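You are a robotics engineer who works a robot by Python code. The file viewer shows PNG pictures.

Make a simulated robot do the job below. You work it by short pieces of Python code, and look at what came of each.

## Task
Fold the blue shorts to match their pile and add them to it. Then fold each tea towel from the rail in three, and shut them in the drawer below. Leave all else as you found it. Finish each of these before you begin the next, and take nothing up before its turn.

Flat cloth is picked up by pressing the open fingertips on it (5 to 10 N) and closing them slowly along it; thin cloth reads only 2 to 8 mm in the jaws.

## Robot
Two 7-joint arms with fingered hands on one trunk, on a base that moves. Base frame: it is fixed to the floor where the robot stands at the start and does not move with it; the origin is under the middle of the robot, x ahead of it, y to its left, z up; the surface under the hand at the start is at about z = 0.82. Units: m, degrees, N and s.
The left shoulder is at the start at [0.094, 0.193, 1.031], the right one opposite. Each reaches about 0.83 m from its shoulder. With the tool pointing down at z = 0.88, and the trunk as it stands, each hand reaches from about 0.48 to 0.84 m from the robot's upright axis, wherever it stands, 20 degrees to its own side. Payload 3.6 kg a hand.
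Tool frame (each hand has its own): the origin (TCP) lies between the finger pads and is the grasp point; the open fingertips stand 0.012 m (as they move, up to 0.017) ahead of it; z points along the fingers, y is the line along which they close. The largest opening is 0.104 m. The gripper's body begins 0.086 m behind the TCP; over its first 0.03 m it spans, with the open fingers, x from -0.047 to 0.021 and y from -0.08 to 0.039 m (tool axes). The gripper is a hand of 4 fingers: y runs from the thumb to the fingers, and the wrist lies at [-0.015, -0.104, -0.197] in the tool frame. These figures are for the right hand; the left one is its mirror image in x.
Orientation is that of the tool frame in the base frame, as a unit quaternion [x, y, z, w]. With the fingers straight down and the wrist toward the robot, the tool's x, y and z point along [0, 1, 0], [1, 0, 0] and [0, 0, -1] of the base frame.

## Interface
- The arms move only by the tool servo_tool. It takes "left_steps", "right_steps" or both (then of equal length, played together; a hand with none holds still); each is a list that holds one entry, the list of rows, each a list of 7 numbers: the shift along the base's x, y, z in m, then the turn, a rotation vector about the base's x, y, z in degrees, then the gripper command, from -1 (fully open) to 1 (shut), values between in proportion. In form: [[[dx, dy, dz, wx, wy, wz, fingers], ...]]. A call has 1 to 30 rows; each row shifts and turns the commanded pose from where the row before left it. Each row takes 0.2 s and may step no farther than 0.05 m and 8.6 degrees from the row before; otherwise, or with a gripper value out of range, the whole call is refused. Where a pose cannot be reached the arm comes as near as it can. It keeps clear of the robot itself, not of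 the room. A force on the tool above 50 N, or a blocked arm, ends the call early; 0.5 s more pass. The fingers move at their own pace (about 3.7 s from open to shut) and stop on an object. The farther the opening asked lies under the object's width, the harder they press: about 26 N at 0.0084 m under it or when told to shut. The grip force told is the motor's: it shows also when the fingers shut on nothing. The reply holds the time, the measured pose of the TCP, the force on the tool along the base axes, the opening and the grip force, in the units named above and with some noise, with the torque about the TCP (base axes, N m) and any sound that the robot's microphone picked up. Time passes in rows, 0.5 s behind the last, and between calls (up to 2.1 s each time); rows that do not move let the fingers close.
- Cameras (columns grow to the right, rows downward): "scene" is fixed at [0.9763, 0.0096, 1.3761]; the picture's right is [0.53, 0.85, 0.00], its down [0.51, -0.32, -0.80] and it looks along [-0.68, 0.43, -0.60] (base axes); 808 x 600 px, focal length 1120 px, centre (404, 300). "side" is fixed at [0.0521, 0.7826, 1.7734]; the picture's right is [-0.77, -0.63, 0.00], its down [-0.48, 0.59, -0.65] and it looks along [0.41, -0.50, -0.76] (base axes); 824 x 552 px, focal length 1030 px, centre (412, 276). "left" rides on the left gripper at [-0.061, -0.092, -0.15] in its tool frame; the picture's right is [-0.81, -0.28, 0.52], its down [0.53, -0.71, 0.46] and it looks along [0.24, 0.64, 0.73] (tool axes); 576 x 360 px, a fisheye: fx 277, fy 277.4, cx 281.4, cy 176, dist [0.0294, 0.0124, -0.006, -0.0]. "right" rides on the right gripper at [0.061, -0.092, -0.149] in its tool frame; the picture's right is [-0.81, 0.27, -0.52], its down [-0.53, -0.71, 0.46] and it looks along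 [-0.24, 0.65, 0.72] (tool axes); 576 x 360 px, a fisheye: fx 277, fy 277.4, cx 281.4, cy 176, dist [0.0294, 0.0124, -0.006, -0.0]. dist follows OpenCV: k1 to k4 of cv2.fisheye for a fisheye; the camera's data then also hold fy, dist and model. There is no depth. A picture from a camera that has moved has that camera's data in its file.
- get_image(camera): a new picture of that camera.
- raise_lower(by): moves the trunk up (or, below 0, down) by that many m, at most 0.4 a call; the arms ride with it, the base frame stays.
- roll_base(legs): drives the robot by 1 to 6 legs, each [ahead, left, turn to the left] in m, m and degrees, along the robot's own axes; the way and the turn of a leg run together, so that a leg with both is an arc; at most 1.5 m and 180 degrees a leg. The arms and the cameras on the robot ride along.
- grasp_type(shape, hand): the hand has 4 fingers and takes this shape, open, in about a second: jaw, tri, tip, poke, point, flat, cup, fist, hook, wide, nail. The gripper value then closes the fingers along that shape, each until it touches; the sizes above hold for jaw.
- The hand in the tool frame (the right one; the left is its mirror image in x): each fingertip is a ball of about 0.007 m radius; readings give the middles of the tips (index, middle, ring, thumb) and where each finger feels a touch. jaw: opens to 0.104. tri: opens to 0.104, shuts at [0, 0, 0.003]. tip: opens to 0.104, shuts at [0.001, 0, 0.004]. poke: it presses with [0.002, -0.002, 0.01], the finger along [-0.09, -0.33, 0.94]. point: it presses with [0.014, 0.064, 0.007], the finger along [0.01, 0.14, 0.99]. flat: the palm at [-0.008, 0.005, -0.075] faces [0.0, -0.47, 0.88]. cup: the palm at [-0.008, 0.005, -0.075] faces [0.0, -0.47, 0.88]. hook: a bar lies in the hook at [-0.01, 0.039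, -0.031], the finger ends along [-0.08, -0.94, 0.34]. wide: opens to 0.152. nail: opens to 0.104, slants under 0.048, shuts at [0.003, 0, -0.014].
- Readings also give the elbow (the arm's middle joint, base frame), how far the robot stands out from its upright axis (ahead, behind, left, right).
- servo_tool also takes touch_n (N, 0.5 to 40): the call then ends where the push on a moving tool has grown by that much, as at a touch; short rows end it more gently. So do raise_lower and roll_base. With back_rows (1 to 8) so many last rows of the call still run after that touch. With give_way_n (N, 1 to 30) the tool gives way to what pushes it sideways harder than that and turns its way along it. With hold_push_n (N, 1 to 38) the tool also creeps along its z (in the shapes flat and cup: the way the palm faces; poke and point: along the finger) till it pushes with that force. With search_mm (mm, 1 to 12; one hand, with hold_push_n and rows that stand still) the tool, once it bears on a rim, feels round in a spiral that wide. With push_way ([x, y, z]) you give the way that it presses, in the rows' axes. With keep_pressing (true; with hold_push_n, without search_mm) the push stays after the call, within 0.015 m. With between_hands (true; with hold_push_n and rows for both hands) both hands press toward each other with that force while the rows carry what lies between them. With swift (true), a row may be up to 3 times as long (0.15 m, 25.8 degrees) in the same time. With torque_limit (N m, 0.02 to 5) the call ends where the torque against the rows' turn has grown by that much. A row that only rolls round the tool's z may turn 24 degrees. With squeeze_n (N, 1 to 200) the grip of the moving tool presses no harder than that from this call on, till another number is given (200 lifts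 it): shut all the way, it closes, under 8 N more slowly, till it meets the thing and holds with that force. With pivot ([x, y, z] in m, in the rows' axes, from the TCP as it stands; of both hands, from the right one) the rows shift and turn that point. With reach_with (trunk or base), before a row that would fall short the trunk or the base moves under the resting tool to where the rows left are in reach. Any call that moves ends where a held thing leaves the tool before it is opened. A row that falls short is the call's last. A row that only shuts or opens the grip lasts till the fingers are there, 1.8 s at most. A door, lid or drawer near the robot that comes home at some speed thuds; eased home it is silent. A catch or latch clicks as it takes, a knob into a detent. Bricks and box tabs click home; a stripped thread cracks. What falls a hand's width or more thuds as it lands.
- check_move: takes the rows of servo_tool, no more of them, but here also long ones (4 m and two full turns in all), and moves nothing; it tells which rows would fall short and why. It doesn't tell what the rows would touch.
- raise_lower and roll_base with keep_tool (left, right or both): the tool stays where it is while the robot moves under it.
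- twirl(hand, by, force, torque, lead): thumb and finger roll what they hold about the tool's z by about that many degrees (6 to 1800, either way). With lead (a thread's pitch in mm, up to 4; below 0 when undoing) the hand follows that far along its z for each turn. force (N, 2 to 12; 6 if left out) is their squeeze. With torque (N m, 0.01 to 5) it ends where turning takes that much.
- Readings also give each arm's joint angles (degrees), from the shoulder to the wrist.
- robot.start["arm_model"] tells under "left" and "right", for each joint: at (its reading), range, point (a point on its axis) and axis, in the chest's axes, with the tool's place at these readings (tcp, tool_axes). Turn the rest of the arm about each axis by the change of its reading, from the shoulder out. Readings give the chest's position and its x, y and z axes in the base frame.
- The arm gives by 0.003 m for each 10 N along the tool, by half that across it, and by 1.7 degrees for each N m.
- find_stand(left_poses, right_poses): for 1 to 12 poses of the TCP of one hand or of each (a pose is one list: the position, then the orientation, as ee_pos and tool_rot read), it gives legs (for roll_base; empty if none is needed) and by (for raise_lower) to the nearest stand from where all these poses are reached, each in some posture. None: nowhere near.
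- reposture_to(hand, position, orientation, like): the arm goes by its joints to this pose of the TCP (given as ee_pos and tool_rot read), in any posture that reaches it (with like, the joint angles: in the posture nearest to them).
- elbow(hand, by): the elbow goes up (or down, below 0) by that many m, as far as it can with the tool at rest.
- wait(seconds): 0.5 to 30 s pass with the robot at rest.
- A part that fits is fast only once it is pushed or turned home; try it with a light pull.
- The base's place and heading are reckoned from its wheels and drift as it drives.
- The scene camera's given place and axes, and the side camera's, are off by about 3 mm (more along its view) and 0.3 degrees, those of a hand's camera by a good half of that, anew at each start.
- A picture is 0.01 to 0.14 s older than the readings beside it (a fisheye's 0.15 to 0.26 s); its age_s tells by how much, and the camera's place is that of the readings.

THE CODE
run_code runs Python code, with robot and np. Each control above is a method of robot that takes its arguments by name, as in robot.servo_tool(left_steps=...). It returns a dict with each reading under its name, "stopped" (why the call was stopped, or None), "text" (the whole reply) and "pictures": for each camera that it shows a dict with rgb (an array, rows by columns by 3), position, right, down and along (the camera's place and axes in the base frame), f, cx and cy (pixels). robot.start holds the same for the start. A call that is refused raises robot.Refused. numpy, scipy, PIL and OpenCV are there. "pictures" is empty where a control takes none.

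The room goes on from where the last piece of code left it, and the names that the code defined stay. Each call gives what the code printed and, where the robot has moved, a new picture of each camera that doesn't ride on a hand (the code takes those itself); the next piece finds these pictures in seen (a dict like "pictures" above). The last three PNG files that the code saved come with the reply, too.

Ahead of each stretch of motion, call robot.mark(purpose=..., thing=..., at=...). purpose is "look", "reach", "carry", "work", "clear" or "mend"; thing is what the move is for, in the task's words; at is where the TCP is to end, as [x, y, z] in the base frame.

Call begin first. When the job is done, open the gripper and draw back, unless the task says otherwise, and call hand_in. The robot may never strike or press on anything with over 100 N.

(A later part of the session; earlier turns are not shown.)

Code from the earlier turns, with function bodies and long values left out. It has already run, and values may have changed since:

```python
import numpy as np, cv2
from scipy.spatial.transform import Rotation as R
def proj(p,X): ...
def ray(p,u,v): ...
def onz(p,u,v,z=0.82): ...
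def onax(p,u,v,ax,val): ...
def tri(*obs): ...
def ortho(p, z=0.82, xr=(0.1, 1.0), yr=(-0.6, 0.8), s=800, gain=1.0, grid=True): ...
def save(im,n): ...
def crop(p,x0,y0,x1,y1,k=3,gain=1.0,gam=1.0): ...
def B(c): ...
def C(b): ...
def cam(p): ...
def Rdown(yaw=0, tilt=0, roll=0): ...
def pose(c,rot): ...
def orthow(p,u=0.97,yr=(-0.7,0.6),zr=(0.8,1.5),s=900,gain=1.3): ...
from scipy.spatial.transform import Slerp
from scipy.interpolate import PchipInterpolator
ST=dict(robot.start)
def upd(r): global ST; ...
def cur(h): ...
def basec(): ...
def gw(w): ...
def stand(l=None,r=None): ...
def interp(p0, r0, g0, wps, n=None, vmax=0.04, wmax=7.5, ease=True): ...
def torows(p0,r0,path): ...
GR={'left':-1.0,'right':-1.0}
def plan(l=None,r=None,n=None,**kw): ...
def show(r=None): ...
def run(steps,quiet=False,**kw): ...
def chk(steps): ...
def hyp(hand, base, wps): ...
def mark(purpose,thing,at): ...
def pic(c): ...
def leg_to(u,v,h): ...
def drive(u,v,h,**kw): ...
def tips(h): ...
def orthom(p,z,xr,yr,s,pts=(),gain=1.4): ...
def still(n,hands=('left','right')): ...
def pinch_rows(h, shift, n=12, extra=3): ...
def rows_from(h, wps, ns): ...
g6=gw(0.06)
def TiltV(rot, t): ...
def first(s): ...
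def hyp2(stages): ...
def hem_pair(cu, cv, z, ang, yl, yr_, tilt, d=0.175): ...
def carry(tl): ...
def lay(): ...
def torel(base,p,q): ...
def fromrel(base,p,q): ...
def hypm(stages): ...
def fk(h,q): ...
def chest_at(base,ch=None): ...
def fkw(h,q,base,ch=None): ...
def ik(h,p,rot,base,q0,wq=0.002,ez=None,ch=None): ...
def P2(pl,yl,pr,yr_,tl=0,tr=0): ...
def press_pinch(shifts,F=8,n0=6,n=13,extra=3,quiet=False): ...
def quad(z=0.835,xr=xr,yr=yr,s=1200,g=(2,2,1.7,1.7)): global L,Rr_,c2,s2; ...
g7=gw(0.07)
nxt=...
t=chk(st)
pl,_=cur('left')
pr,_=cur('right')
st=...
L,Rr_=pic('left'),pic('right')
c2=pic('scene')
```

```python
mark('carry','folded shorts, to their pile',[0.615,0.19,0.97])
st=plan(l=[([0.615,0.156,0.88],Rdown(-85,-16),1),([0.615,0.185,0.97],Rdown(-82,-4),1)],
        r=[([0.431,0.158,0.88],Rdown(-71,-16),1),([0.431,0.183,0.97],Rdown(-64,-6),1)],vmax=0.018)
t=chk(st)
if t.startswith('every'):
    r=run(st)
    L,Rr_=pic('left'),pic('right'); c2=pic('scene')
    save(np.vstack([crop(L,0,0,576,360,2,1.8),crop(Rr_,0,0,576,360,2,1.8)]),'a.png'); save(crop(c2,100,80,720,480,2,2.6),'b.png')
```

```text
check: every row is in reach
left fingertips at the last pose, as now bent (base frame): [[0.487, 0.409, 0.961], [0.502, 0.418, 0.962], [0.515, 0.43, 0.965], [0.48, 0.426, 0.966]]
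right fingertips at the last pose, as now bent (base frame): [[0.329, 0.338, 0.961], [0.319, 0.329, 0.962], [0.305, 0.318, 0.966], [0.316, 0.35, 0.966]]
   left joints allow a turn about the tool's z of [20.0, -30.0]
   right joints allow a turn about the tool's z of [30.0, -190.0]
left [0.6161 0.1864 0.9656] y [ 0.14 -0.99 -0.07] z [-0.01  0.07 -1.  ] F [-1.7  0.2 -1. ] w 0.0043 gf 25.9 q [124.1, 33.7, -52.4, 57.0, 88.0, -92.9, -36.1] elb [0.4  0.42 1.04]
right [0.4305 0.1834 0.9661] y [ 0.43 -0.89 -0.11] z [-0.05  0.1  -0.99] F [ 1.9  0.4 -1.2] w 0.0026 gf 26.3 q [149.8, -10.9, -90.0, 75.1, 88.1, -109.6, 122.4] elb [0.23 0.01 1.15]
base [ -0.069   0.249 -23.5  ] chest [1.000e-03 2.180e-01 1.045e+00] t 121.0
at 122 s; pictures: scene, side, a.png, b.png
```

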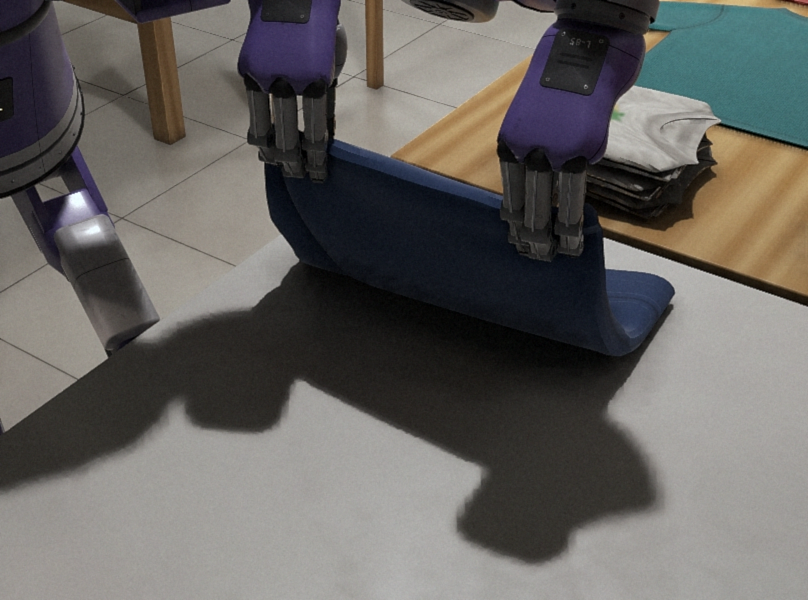

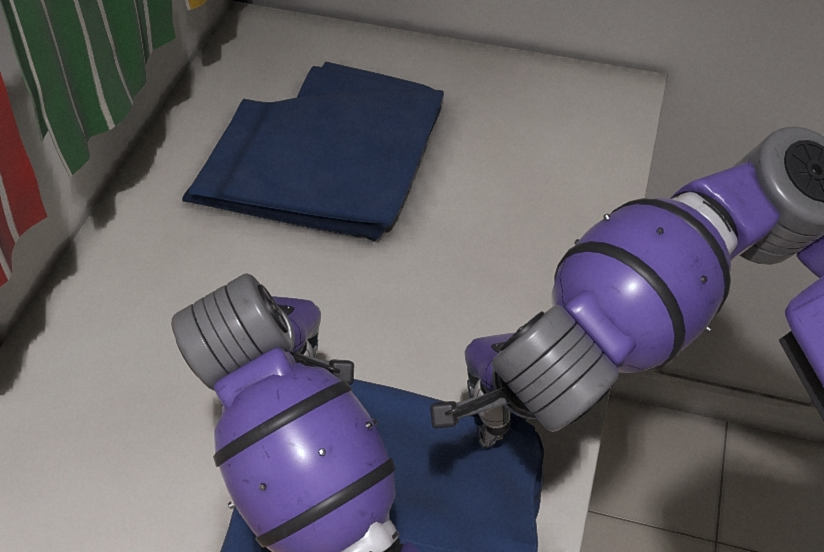

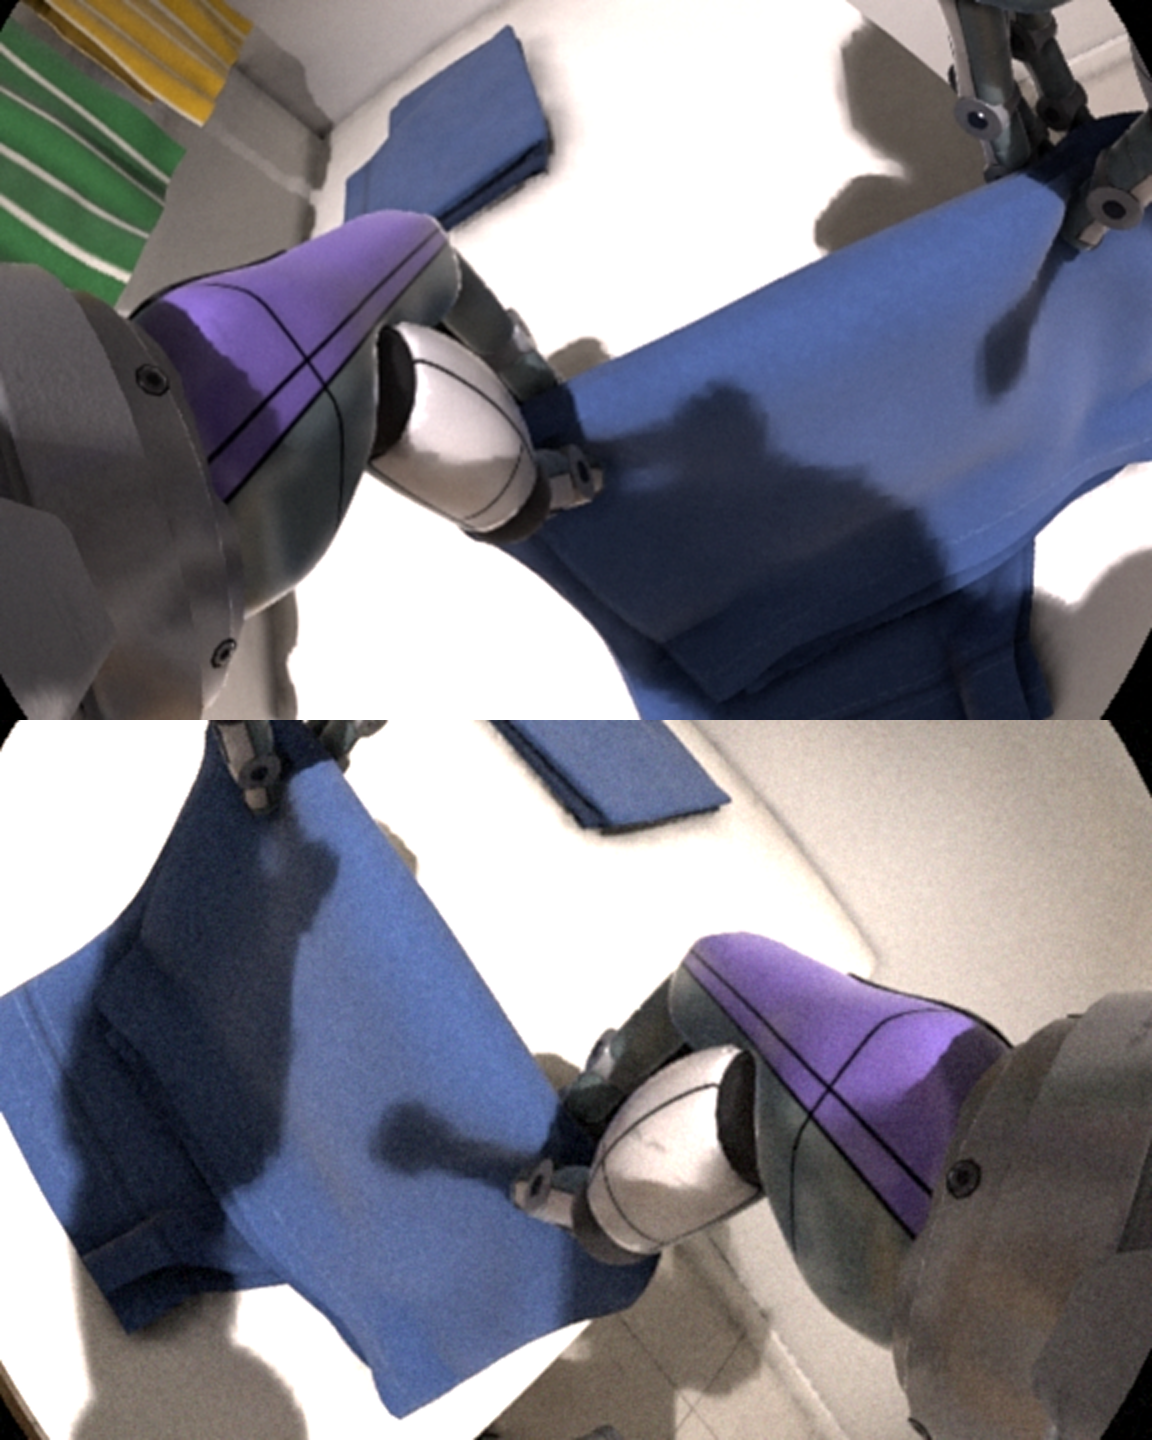

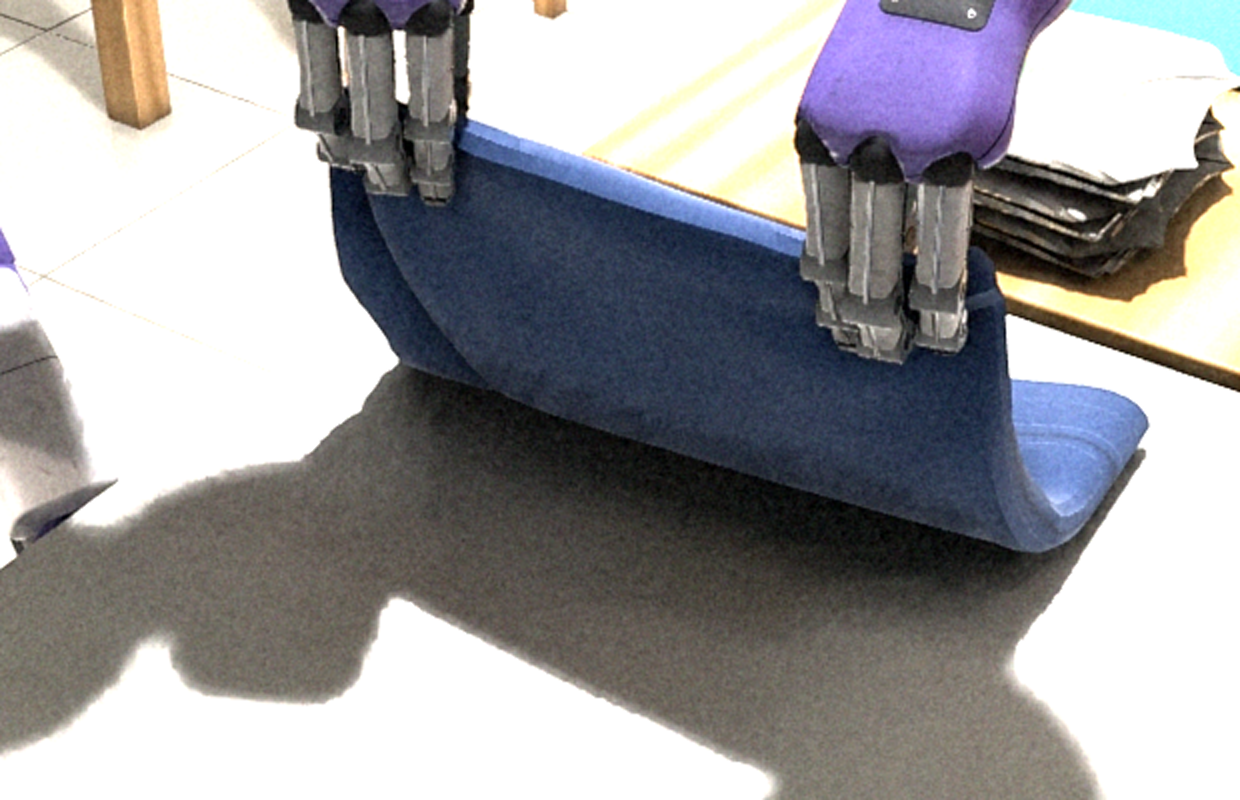

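```python
def pair_path(ws,g=1): return dict(l=[(w[0],w[1],g) for w in ws],r=[(w[2],w[3],g) for w in ws])
D=0.182
ws=[hem_pair(0.525,0.19,1.06,-87,-78,-60,10,D),hem_pair(0.53,0.15,1.12,-68,-64,-42,20,D),hem_pair(0.53,0.08,1.13,-45,-46,-21,28,D),hem_pair(0.525,0.01,1.13,-20,-26,2,33,D),hem_pair(0.52,-0.03,1.13,0,-10,20,35,D)]
lay2=[hem_pair(0.78,-0.28,1.13,0,-10,20,35,D),hem_pair(0.885,-0.28,1.10,0,-10,20,40,D),hem_pair(0.77,-0.28,0.98,0,-10,20,35,D),hem_pair(0.66,-0.28,0.885,0,-10,20,30,D),hem_pair(0.60,-0.28,0.90,0,-10,20,30,D)]
print(hyp2([(basec(),ws),((0.19,0.0,-23.5),lay2)]))
print(hyp2([(basec(),ws),((0.17,0.0,-23.5),lay2)]))
print(hyp2([(basec(),ws),((0.15,-0.03,-20),lay2)]))
st=plan(**pair_path(ws),vmax=0.025,wmax=5)
t=chk(st); print(len(st['left_steps'][0]))
```

```text
every row is in reach
every row is in reach
every row is in reach
check: every row is in reach
left fingertips at the last pose, as now bent (base frame): [[0.461, 0.267, 1.133], [0.456, 0.281, 1.134], [0.447, 0.294, 1.135], [0.445, 0.264, 1.125]]
right fingertips at the last pose, as now bent (base frame): [[0.53, 0.113, 1.132], [0.537, 0.099, 1.133], [0.543, 0.082, 1.136], [0.518, 0.102, 1.125]]
29
at 122 s; pictures: scene, side
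```

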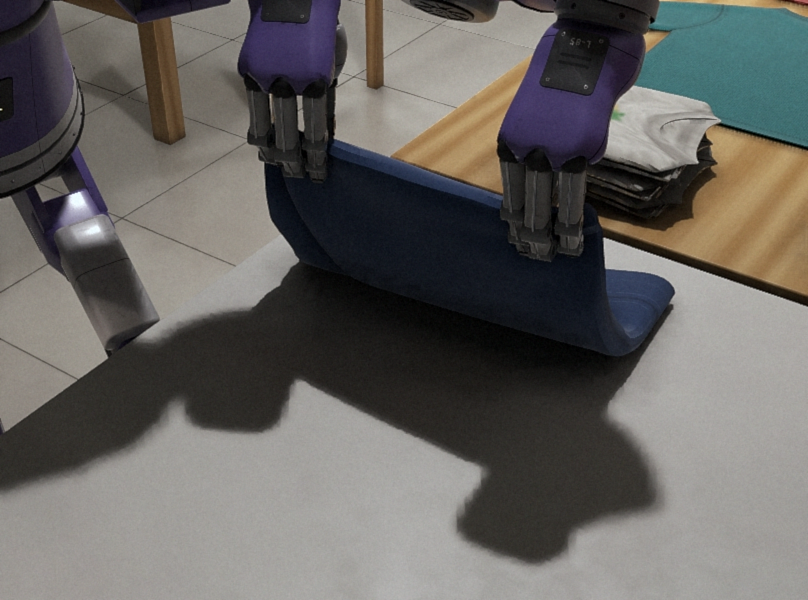

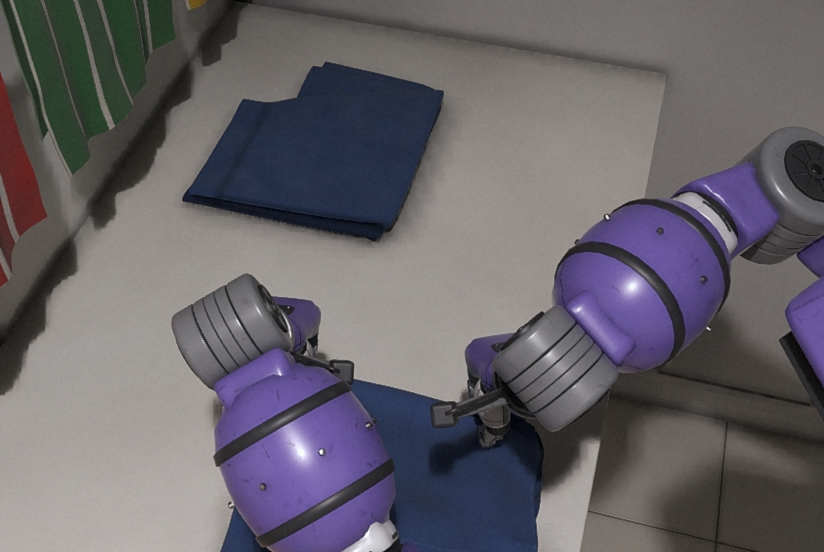

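```python
def plan2(ws,gs=None,vmax=0.025,wmax=5,n=None,ease=True):
    # both hands on one clock; midpoint and the half-vector's length and direction are interpolated
    pl,ql=cur('left'); pr,qr=cur('right')
    W=[(pl,ql,pr,qr)]+list(ws)
    if gs is None: gs=[(GR['left'],GR['right'])]*len(ws)
    gs=[(x,x) if np.isscalar(x) else x for x in gs]
    G=np.array([(GR['left'],GR['right'])]+gs,float)
    d=[max(np.linalg.norm(np.array(b[0])-a[0])/vmax,np.linalg.norm(np.array(b[2])-a[2])/vmax,np.degrees((b[1]*a[1].inv()).magnitude())/wmax,np.degrees((b[3]*a[3].inv()).magnitude())/wmax,0.3) for a,b in zip(W[:-1],W[1:])]
    t=np.r_[0,np.cumsum(d)]
    if n is None: n=int(np.ceil(t[-1]*1.2))+1
    s=np.arange(1,n+1)/n
    if ease:
        a=min(0.25,3/n); tt=np.linspace(0,1,1001); vel=np.clip(np.minimum(tt,1-tt)/a,0,1)*0.85+0.15; c_=np.r_[0,np.cumsum((vel[1:]+vel[:-1])/2)]; s=np.interp(s,tt,c_/c_[-1])
    s=np.clip(s*t[-1],0,t[-1])
    M=np.array([(np.array(w[0])+w[2])/2 for w in W]); Hh=np.array([(np.array(w[0])-w[2])/2 for w in W])
    ln=np.linalg.norm(Hh,axis=1); Dn=Hh/ln[:,None]
    m=PchipInterpolator(t,M)(s); dd=PchipInterpolator(t,Dn)(s); dd/=np.linalg.norm(dd,axis=1)[:,None]; hh=dd*np.interp(s,t,ln)[:,None]
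    RL=Slerp(t,R.concatenate([w[1] for w in W]))(s); RR=Slerp(t,R.concatenate([w[3] for w in W]))(s)
    gl=np.interp(s,t,G[:,0]); gr=np.interp(s,t,G[:,1])
    return {'left_steps':[torows(pl,ql,[(m[i]+hh[i],RL[i],gl[i]) for i in range(n)])],'right_steps':[torows(pr,qr,[(m[i]-hh[i],RR[i],gr[i]) for i in range(n)])]}
mark('carry','folded shorts, to their pile',[0.52,0.06,1.13])
st=plan2(ws)
t=chk(st); print(len(st['left_steps'][0]))
if t.startswith('every'):
    r=run(st)
    L,Rr_=pic('left'),pic('right'); c2=pic('scene')
    save(np.vstack([crop(L,0,0,576,360,2,1.8),crop(Rr_,0,0,576,360,2,1.8)]),'a.png'); save(crop(c2,0,0,808,600,1.5,2.2),'b.png')
```

```text
check: every row is in reach
left fingertips at the last pose, as now bent (base frame): [[0.461, 0.267, 1.133], [0.456, 0.281, 1.134], [0.447, 0.294, 1.135], [0.445, 0.264, 1.125]]
right fingertips at the last pose, as now bent (base frame): [[0.53, 0.113, 1.132], [0.537, 0.099, 1.133], [0.543, 0.082, 1.136], [0.518, 0.101, 1.125]]
27
   left joints allow a turn about the tool's z of [150.0, -70.0]
   right joints allow a turn about the tool's z of [150.0, -60.0]
left [0.5199 0.061  1.1297] y [ 0.81 -0.16  0.57] z [ 0.57 -0.   -0.82] F [-0.6 -0.7 -0.3] w 0.0007 gf 25.6 q [138.4, 19.7, -67.3, 101.5, 30.0, -110.5, 65.7] elb [0.39 0.35 1.11]
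right [ 0.5202 -0.1208  1.13  ] y [0.77 0.34 0.54] z [ 0.58 -0.   -0.82] F [ 0.7  0.1 -1.6] w 0.0017 gf 26.0 q [138.8, 42.9, -71.5, 84.4, 85.2, -47.5, -0.5] elb [ 0.08 -0.24  1.1 ]
base [ -0.069   0.249 -23.5  ] chest [1.000e-03 2.180e-01 1.048e+00] t 127.6
at 129 s; pictures: scene, side, a.png, b.png
```

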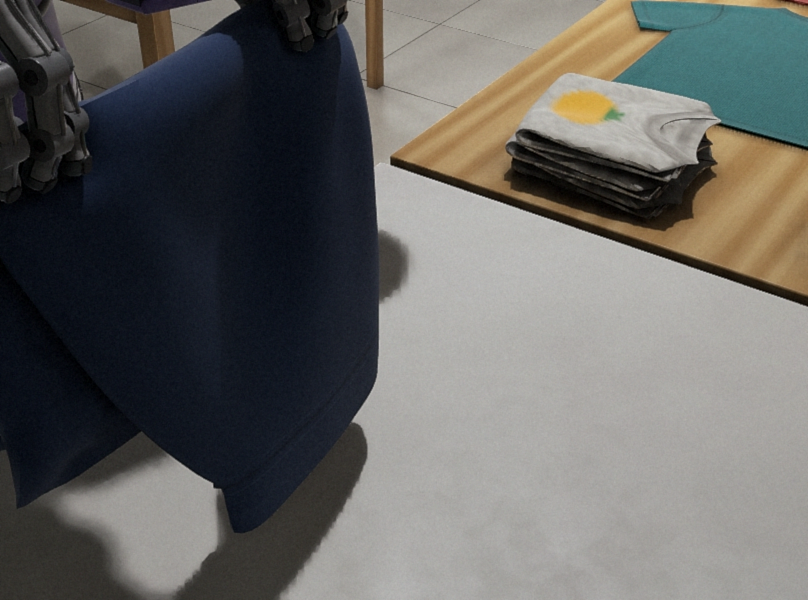

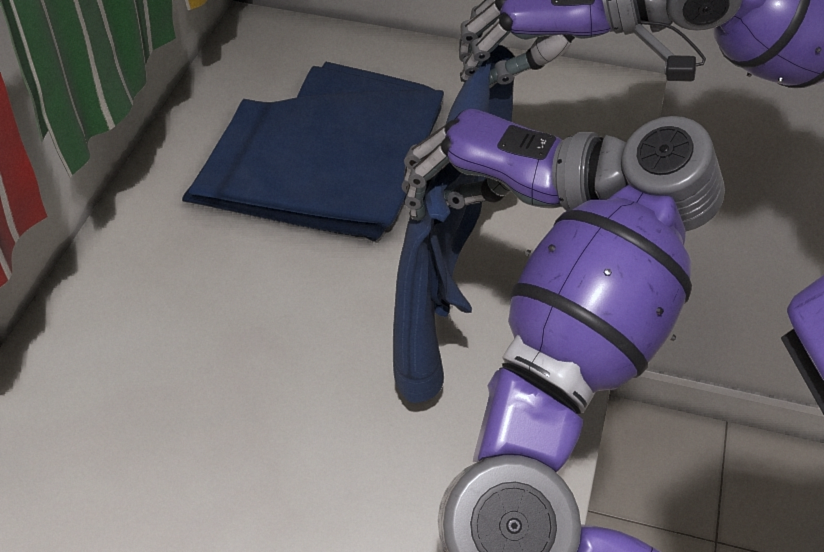

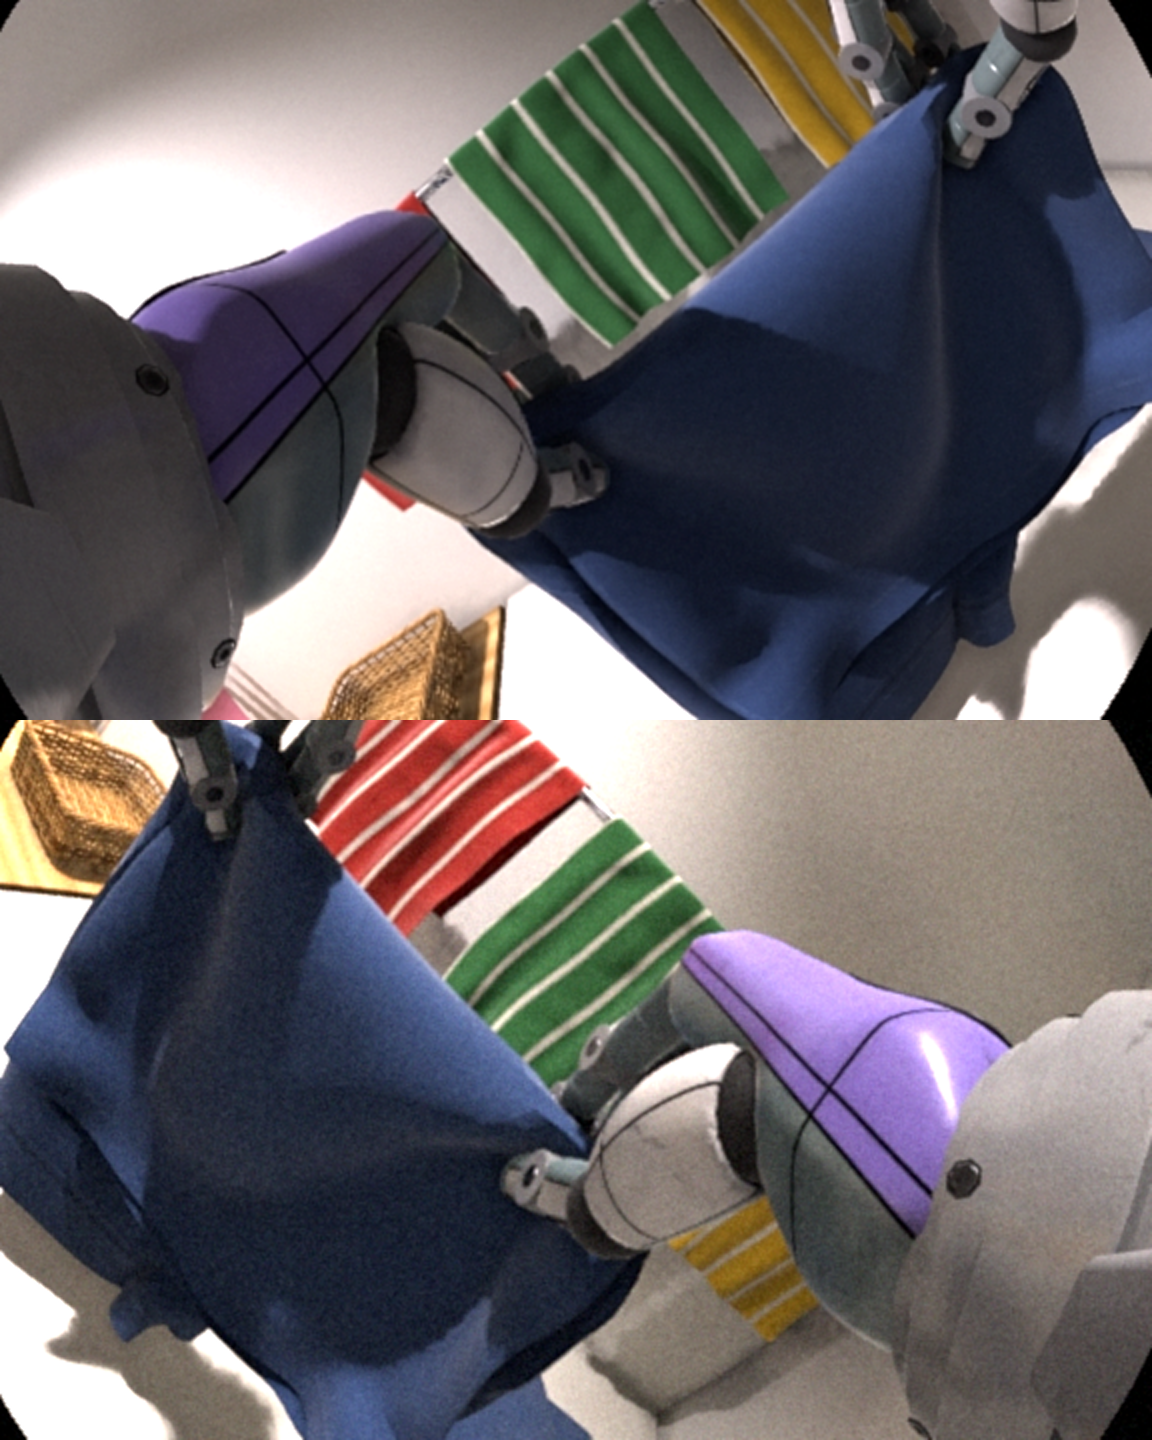

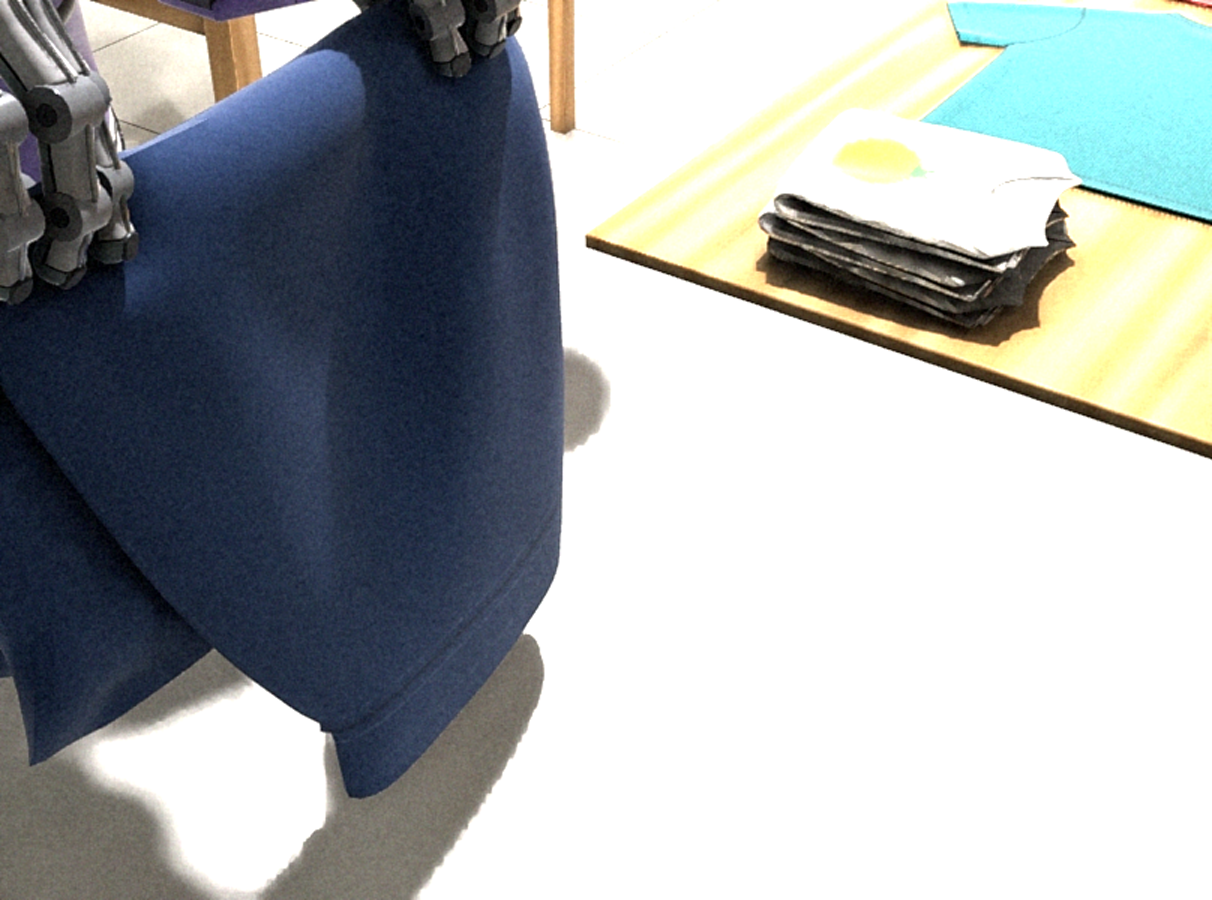

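```python
TowL,TowR=L,Rr_
s2=pic('side')
print('waist fold corner',tri((s2,405,402),(c2,374,392)))
print('waist side corner',tri((c2,245,533),(L,502,322),(Rr_,63,310)))
print('hem corner',tri((c2,20,508),(L,575,175)))
print(ST['left_fingertips'],ST['right_fingertips'])
print(hyp2([((0.17,0.04,-23.5),lay2)]))
```

```text
waist fold corner (array([0.5393, 0.099 , 0.8465]), [[-1.7, 0.4], [-2.8, -0.4]])
waist side corner (array([ 0.5379, -0.0401,  0.8273]), [[-0.1, -0.8], [-0.5, 1.3], [1.4, 0.7]])
hem corner (array([ 0.5196, -0.1797,  0.9629]), [[-10.9, 0.8], [-4.0, 2.3]])
[[-0.0082, 0.0104, 0.0049], [0.0119, 0.0091, 0.0035], [0.028, 0.0031, 0.0006], [-0.0028, -0.0084, 0.0018]] [[0.0081, 0.0114, 0.0061], [-0.0102, 0.0066, 0.0042], [-0.0268, 0.002, 0.0017], [0.0103, -0.0055, 0.0008]]
every row is in reach
at 129 s; pictures: scene, side
```

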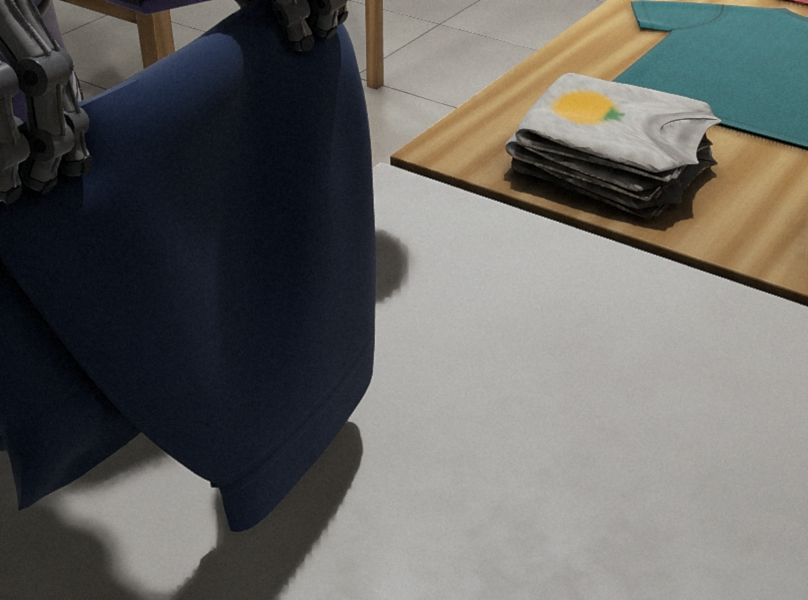

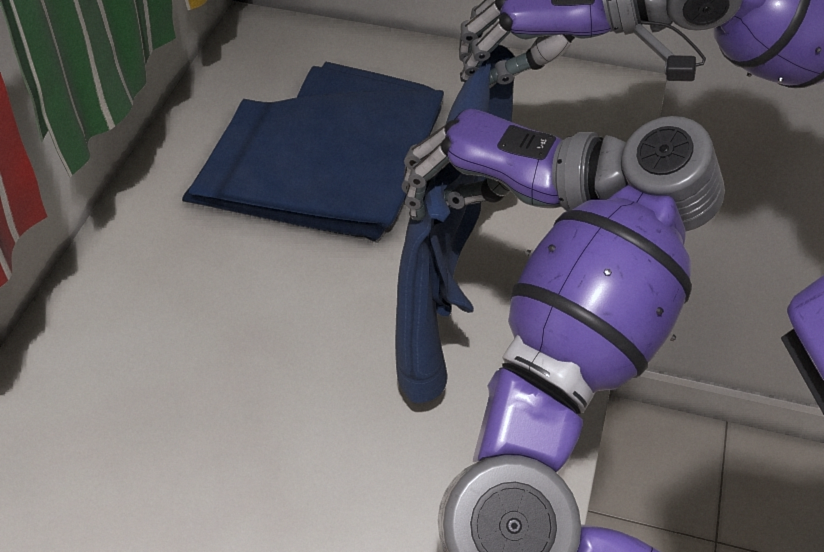

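```python
mark('carry','folded shorts, to their pile',[0.78,-0.19,1.18])
st=plan2([hem_pair(0.54,-0.065,1.18,0,-10,20,35,D)],vmax=0.015)
t=chk(st)
if t.startswith('every'):
    r=run(st)
    r=drive(0.17,0.04,-23.5)
    L,Rr_=pic('left'),pic('right'); c2=pic('scene')
    save(np.vstack([crop(L,0,0,576,360,2,1.8),crop(Rr_,0,0,576,360,2,1.8)]),'a.png')
```

```text
check: every row is in reach
left fingertips at the last pose, as now bent (base frame): [[0.496, 0.239, 1.182], [0.489, 0.257, 1.184], [0.478, 0.271, 1.185], [0.478, 0.24, 1.174]]
right fingertips at the last pose, as now bent (base frame): [[0.561, 0.091, 1.18], [0.569, 0.074, 1.183], [0.576, 0.058, 1.186], [0.548, 0.081, 1.175]]
   left joints allow a turn about the tool's z of [110.0, -70.0]
   right joints allow a turn about the tool's z of [110.0, -30.0]
left [0.54   0.0257 1.1805] y [ 0.81 -0.18  0.57] z [ 0.58  0.   -0.82] F [-0.8 -1.  -0.6] w 0.0007 gf 25.8 q [145.7, 12.3, -67.8, 83.8, 31.8, -103.8, 59.5] elb [0.37 0.31 1.15]
right [ 0.54   -0.1568  1.1801] y [0.77 0.34 0.53] z [ 0.57 -0.   -0.82] F [ 0.9  0.1 -1.2] w 0.0017 gf 25.6 q [144.8, 35.2, -69.8, 63.5, 96.1, -53.9, -16.9] elb [ 0.11 -0.21  1.13]
base [ -0.069   0.249 -23.5  ] chest [1.000e-03 2.170e-01 1.044e+00] t 130.9
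left [ 0.7809 -0.1707  1.18  ] y [ 0.81 -0.17  0.56] z [ 0.57  0.01 -0.82] F [-0.6 -1.1 -0.7] w 0.0007 gf 26.0 q [145.6, 12.3, -67.8, 83.8, 31.8, -103.8, 59.6] elb [0.61 0.11 1.15]
right [ 0.7825 -0.3535  1.1794] y [0.77 0.35 0.53] z [ 0.57  0.   -0.82] F [ 0.9  0.  -1.6] w 0.0017 gf 26.0 q [144.7, 35.3, -69.9, 63.5, 96.0, -53.8, -16.9] elb [ 0.35 -0.41  1.13]
base [  0.167   0.047 -22.9  ] chest [0.241 0.016 1.044] t 133.5
at 135 s; pictures: scene, side, a.png
```

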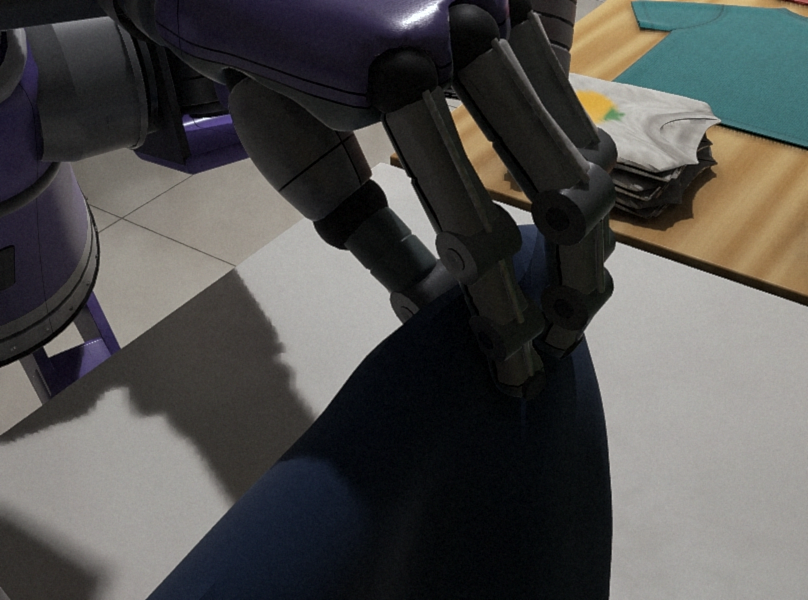

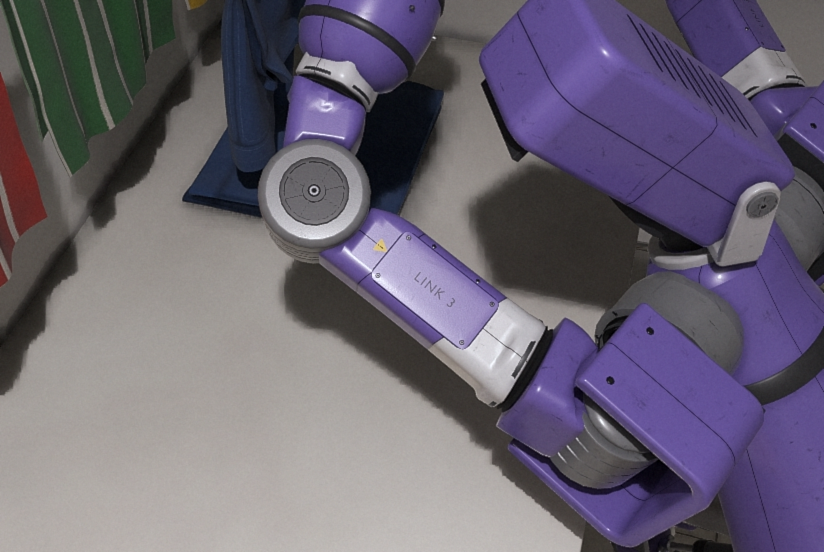

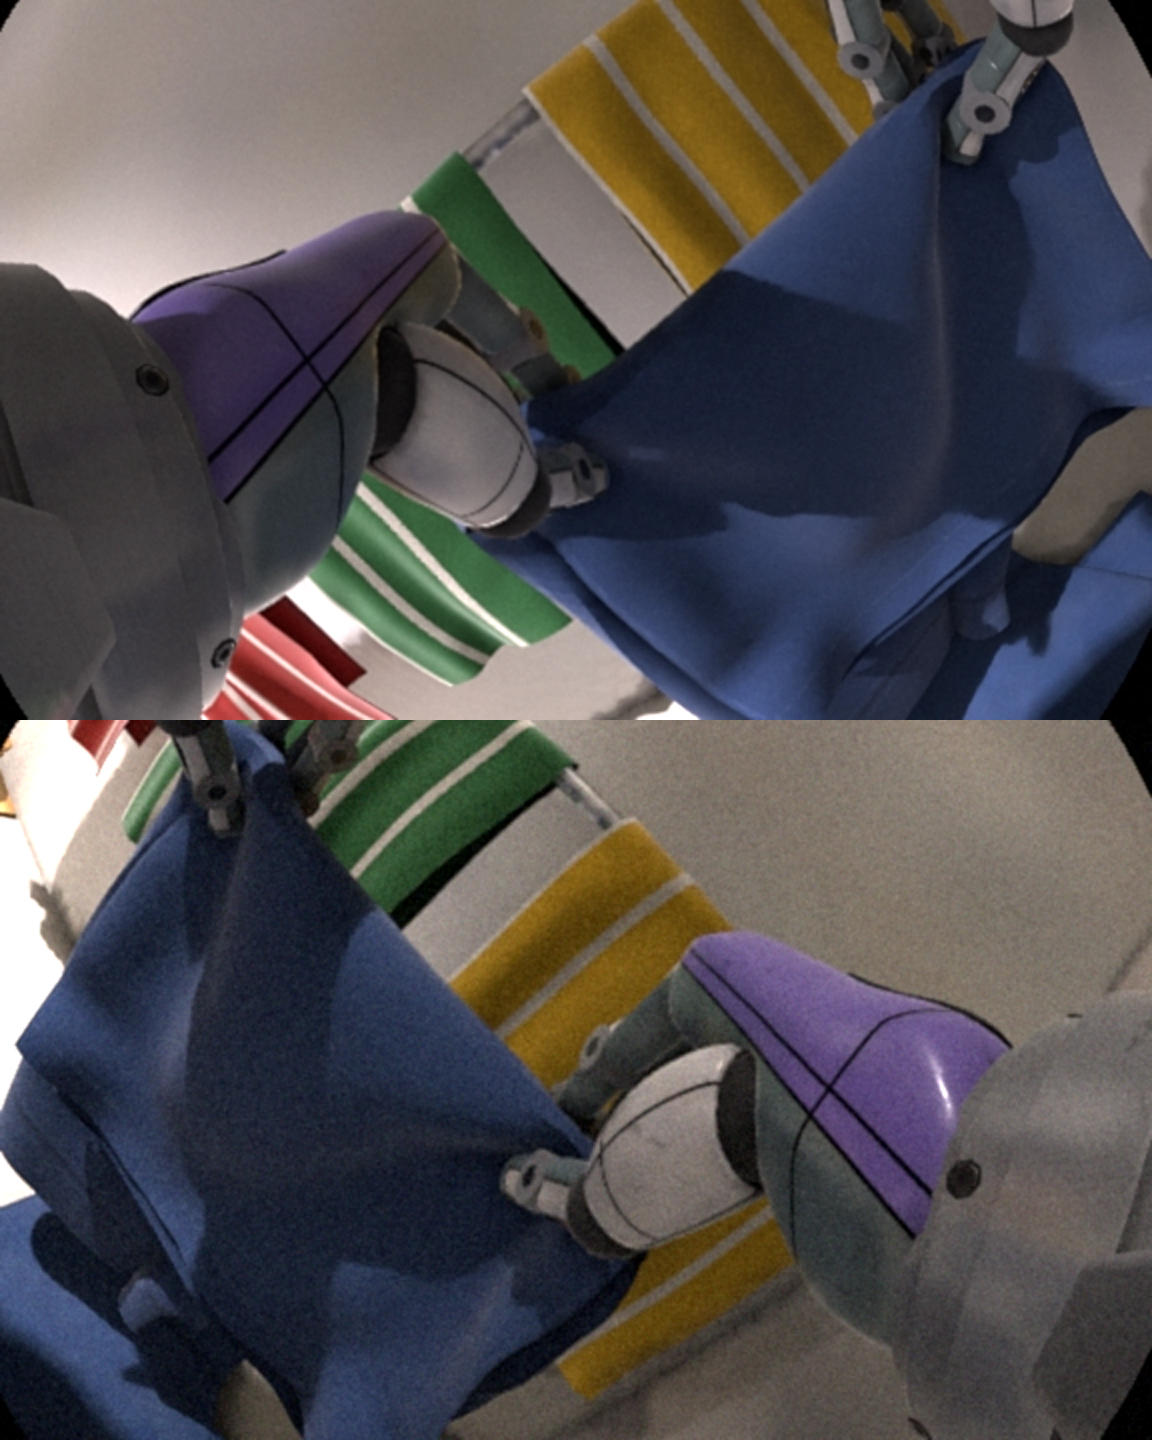

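```python
s2=pic('side')
TowL2,TowR2=L,Rr_
im=crop(c2,380,180,680,440,3,2.2)
for t in tips('left'):
    u,v=proj(c2,t); cv2.circle(im,(int((u-380+.5)*3),int((v-180+.5)*3)),8,(255,0,0),2)
save(im,'a.png')
print('waist fold corner',tri((s2,243,170),(Rr_,3,212)))
for z in (0.88,0.89,0.90): print(z,onz(s2,243,172,z))
print('elbow hub side px',proj(s2,C(ST['left_elbow'])), proj(s2,C(ST['left_elbow'])+[0,0,0.055]))
print('rail gap green|yellow',tri((L,229,76),(Rr_,289,23)),tri((L,262,44),(Rr_,316,49)))
print('old: green left/right',tri((TowL,222,81),(TowR,309,49)),' red right',tri((TowL,206,96),(TowR,295,33)))
save(ortho(Rr_,z=0.85,xr=(0.6,1.0),yr=(-0.5,-0.05),s=1500,gain=1.8),'b.png')
```

```text
waist fold corner (array([ 0.7924, -0.1278,  0.9097]), [[9.2, 5.1], [7.8, -4.4]])
0.88 [ 0.82016369 -0.15841824  0.88      ]
0.89 [ 0.81507911 -0.14887976  0.89      ]
0.9 [ 0.80999454 -0.13934127  0.9       ]
elbow hub side px [314.50259915 202.72588962] [309.67856851 155.18146227]
rail gap green|yellow (array([ 0.9102, -0.2043,  1.3015]), [[-0.2, -0.3], [-0.2, 0.2]]) (array([ 0.8985, -0.2517,  1.3004]), [[0.5, 0.5], [0.5, -0.5]])
old: green left/right (array([0.9033, 0.0539, 1.2986]), [[0.3, 0.3], [0.3, -0.3]])  red right (array([0.8918, 0.0958, 1.2982]), [[-0.3, -0.4], [-0.3, 0.3]])
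at 137 s; pictures: a.png, b.png
```

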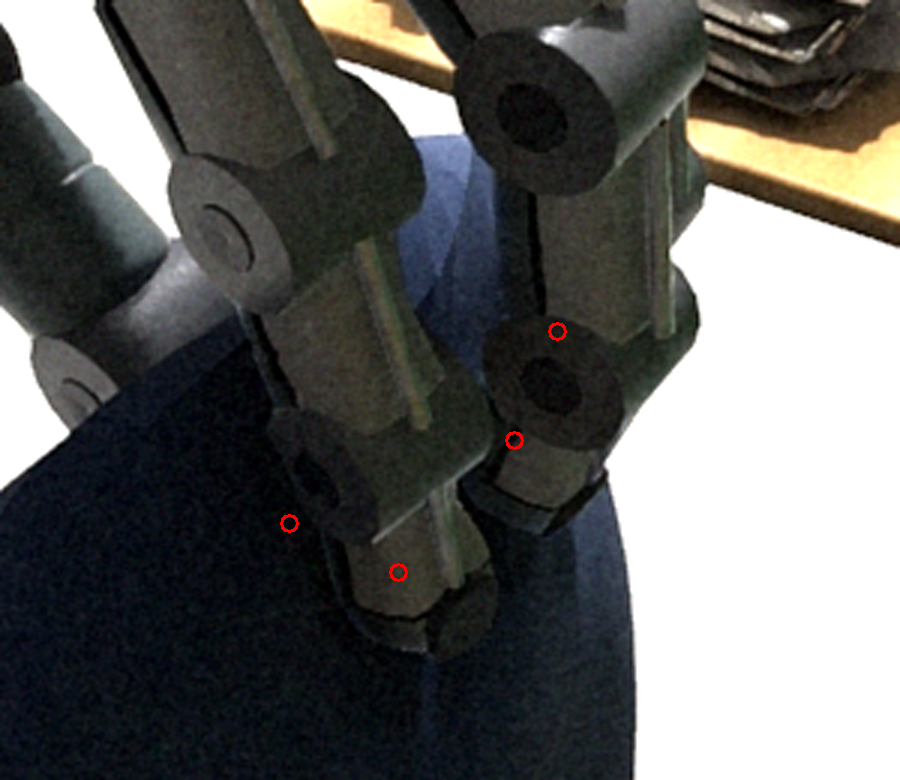

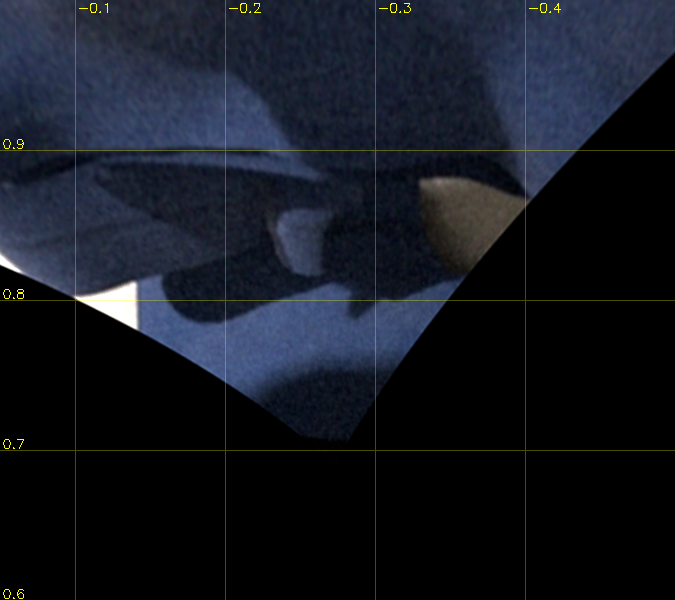

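```python
mark('carry','folded shorts, onto their pile',[0.79,-0.186,1.04])
V=-0.277
ws=[hem_pair(0.85,V,1.178,0,-10,20,36,D),hem_pair(0.868,V,1.152,0,-10,20,38,D),hem_pair(0.85,V,1.115,0,-10,20,38,D),hem_pair(0.79,V,1.04,0,-10,20,36,D)]
st=plan2(ws,vmax=0.013)
t=chk(st); print(len(st['left_steps'][0]))
if t.startswith('every'):
    r=run(st)
    L,Rr_=pic('left'),pic('right'); s2=pic('side')
    save(np.vstack([crop(L,0,0,576,360,2,1.8),crop(Rr_,0,0,576,360,2,1.8)]),'a.png'); save(crop(s2,140,0,480,280,3,2.2),'b.png')
```

```text
check: every row is in reach
left fingertips at the last pose, as now bent (base frame): [[0.809, 0.147, 1.041], [0.802, 0.165, 1.044], [0.792, 0.179, 1.044], [0.792, 0.148, 1.034]]
right fingertips at the last pose, as now bent (base frame): [[0.875, 0.0, 1.041], [0.883, -0.017, 1.043], [0.889, -0.033, 1.046], [0.862, -0.01, 1.035]]
24
   left joints allow a turn about the tool's z of [150.0, -90.0]
   right joints allow a turn about the tool's z of [0.0, -60.0]
left [ 0.789  -0.1858  1.0406] y [ 0.79 -0.17  0.58] z [ 0.59  0.   -0.81] F [-0.3 -0.4  0.1] w 0.0007 gf 26.0 q [129.8, 15.4, -75.0, 96.3, 19.8, -102.7, 71.2] elb [0.63 0.12 1.06]
right [ 0.789  -0.368   1.0405] y [0.76 0.34 0.55] z [ 0.59 -0.   -0.81] F [ 1.1 -0.4 -0.8] w 0.0017 gf 26.0 q [128.2, 44.8, -72.0, 79.4, 88.9, -37.6, -13.4] elb [ 0.33 -0.44  1.05]
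base [  0.167   0.047 -22.9  ] chest [0.24  0.017 1.046] t 142.0
at 143 s; pictures: scene, side, a.png, b.png
```

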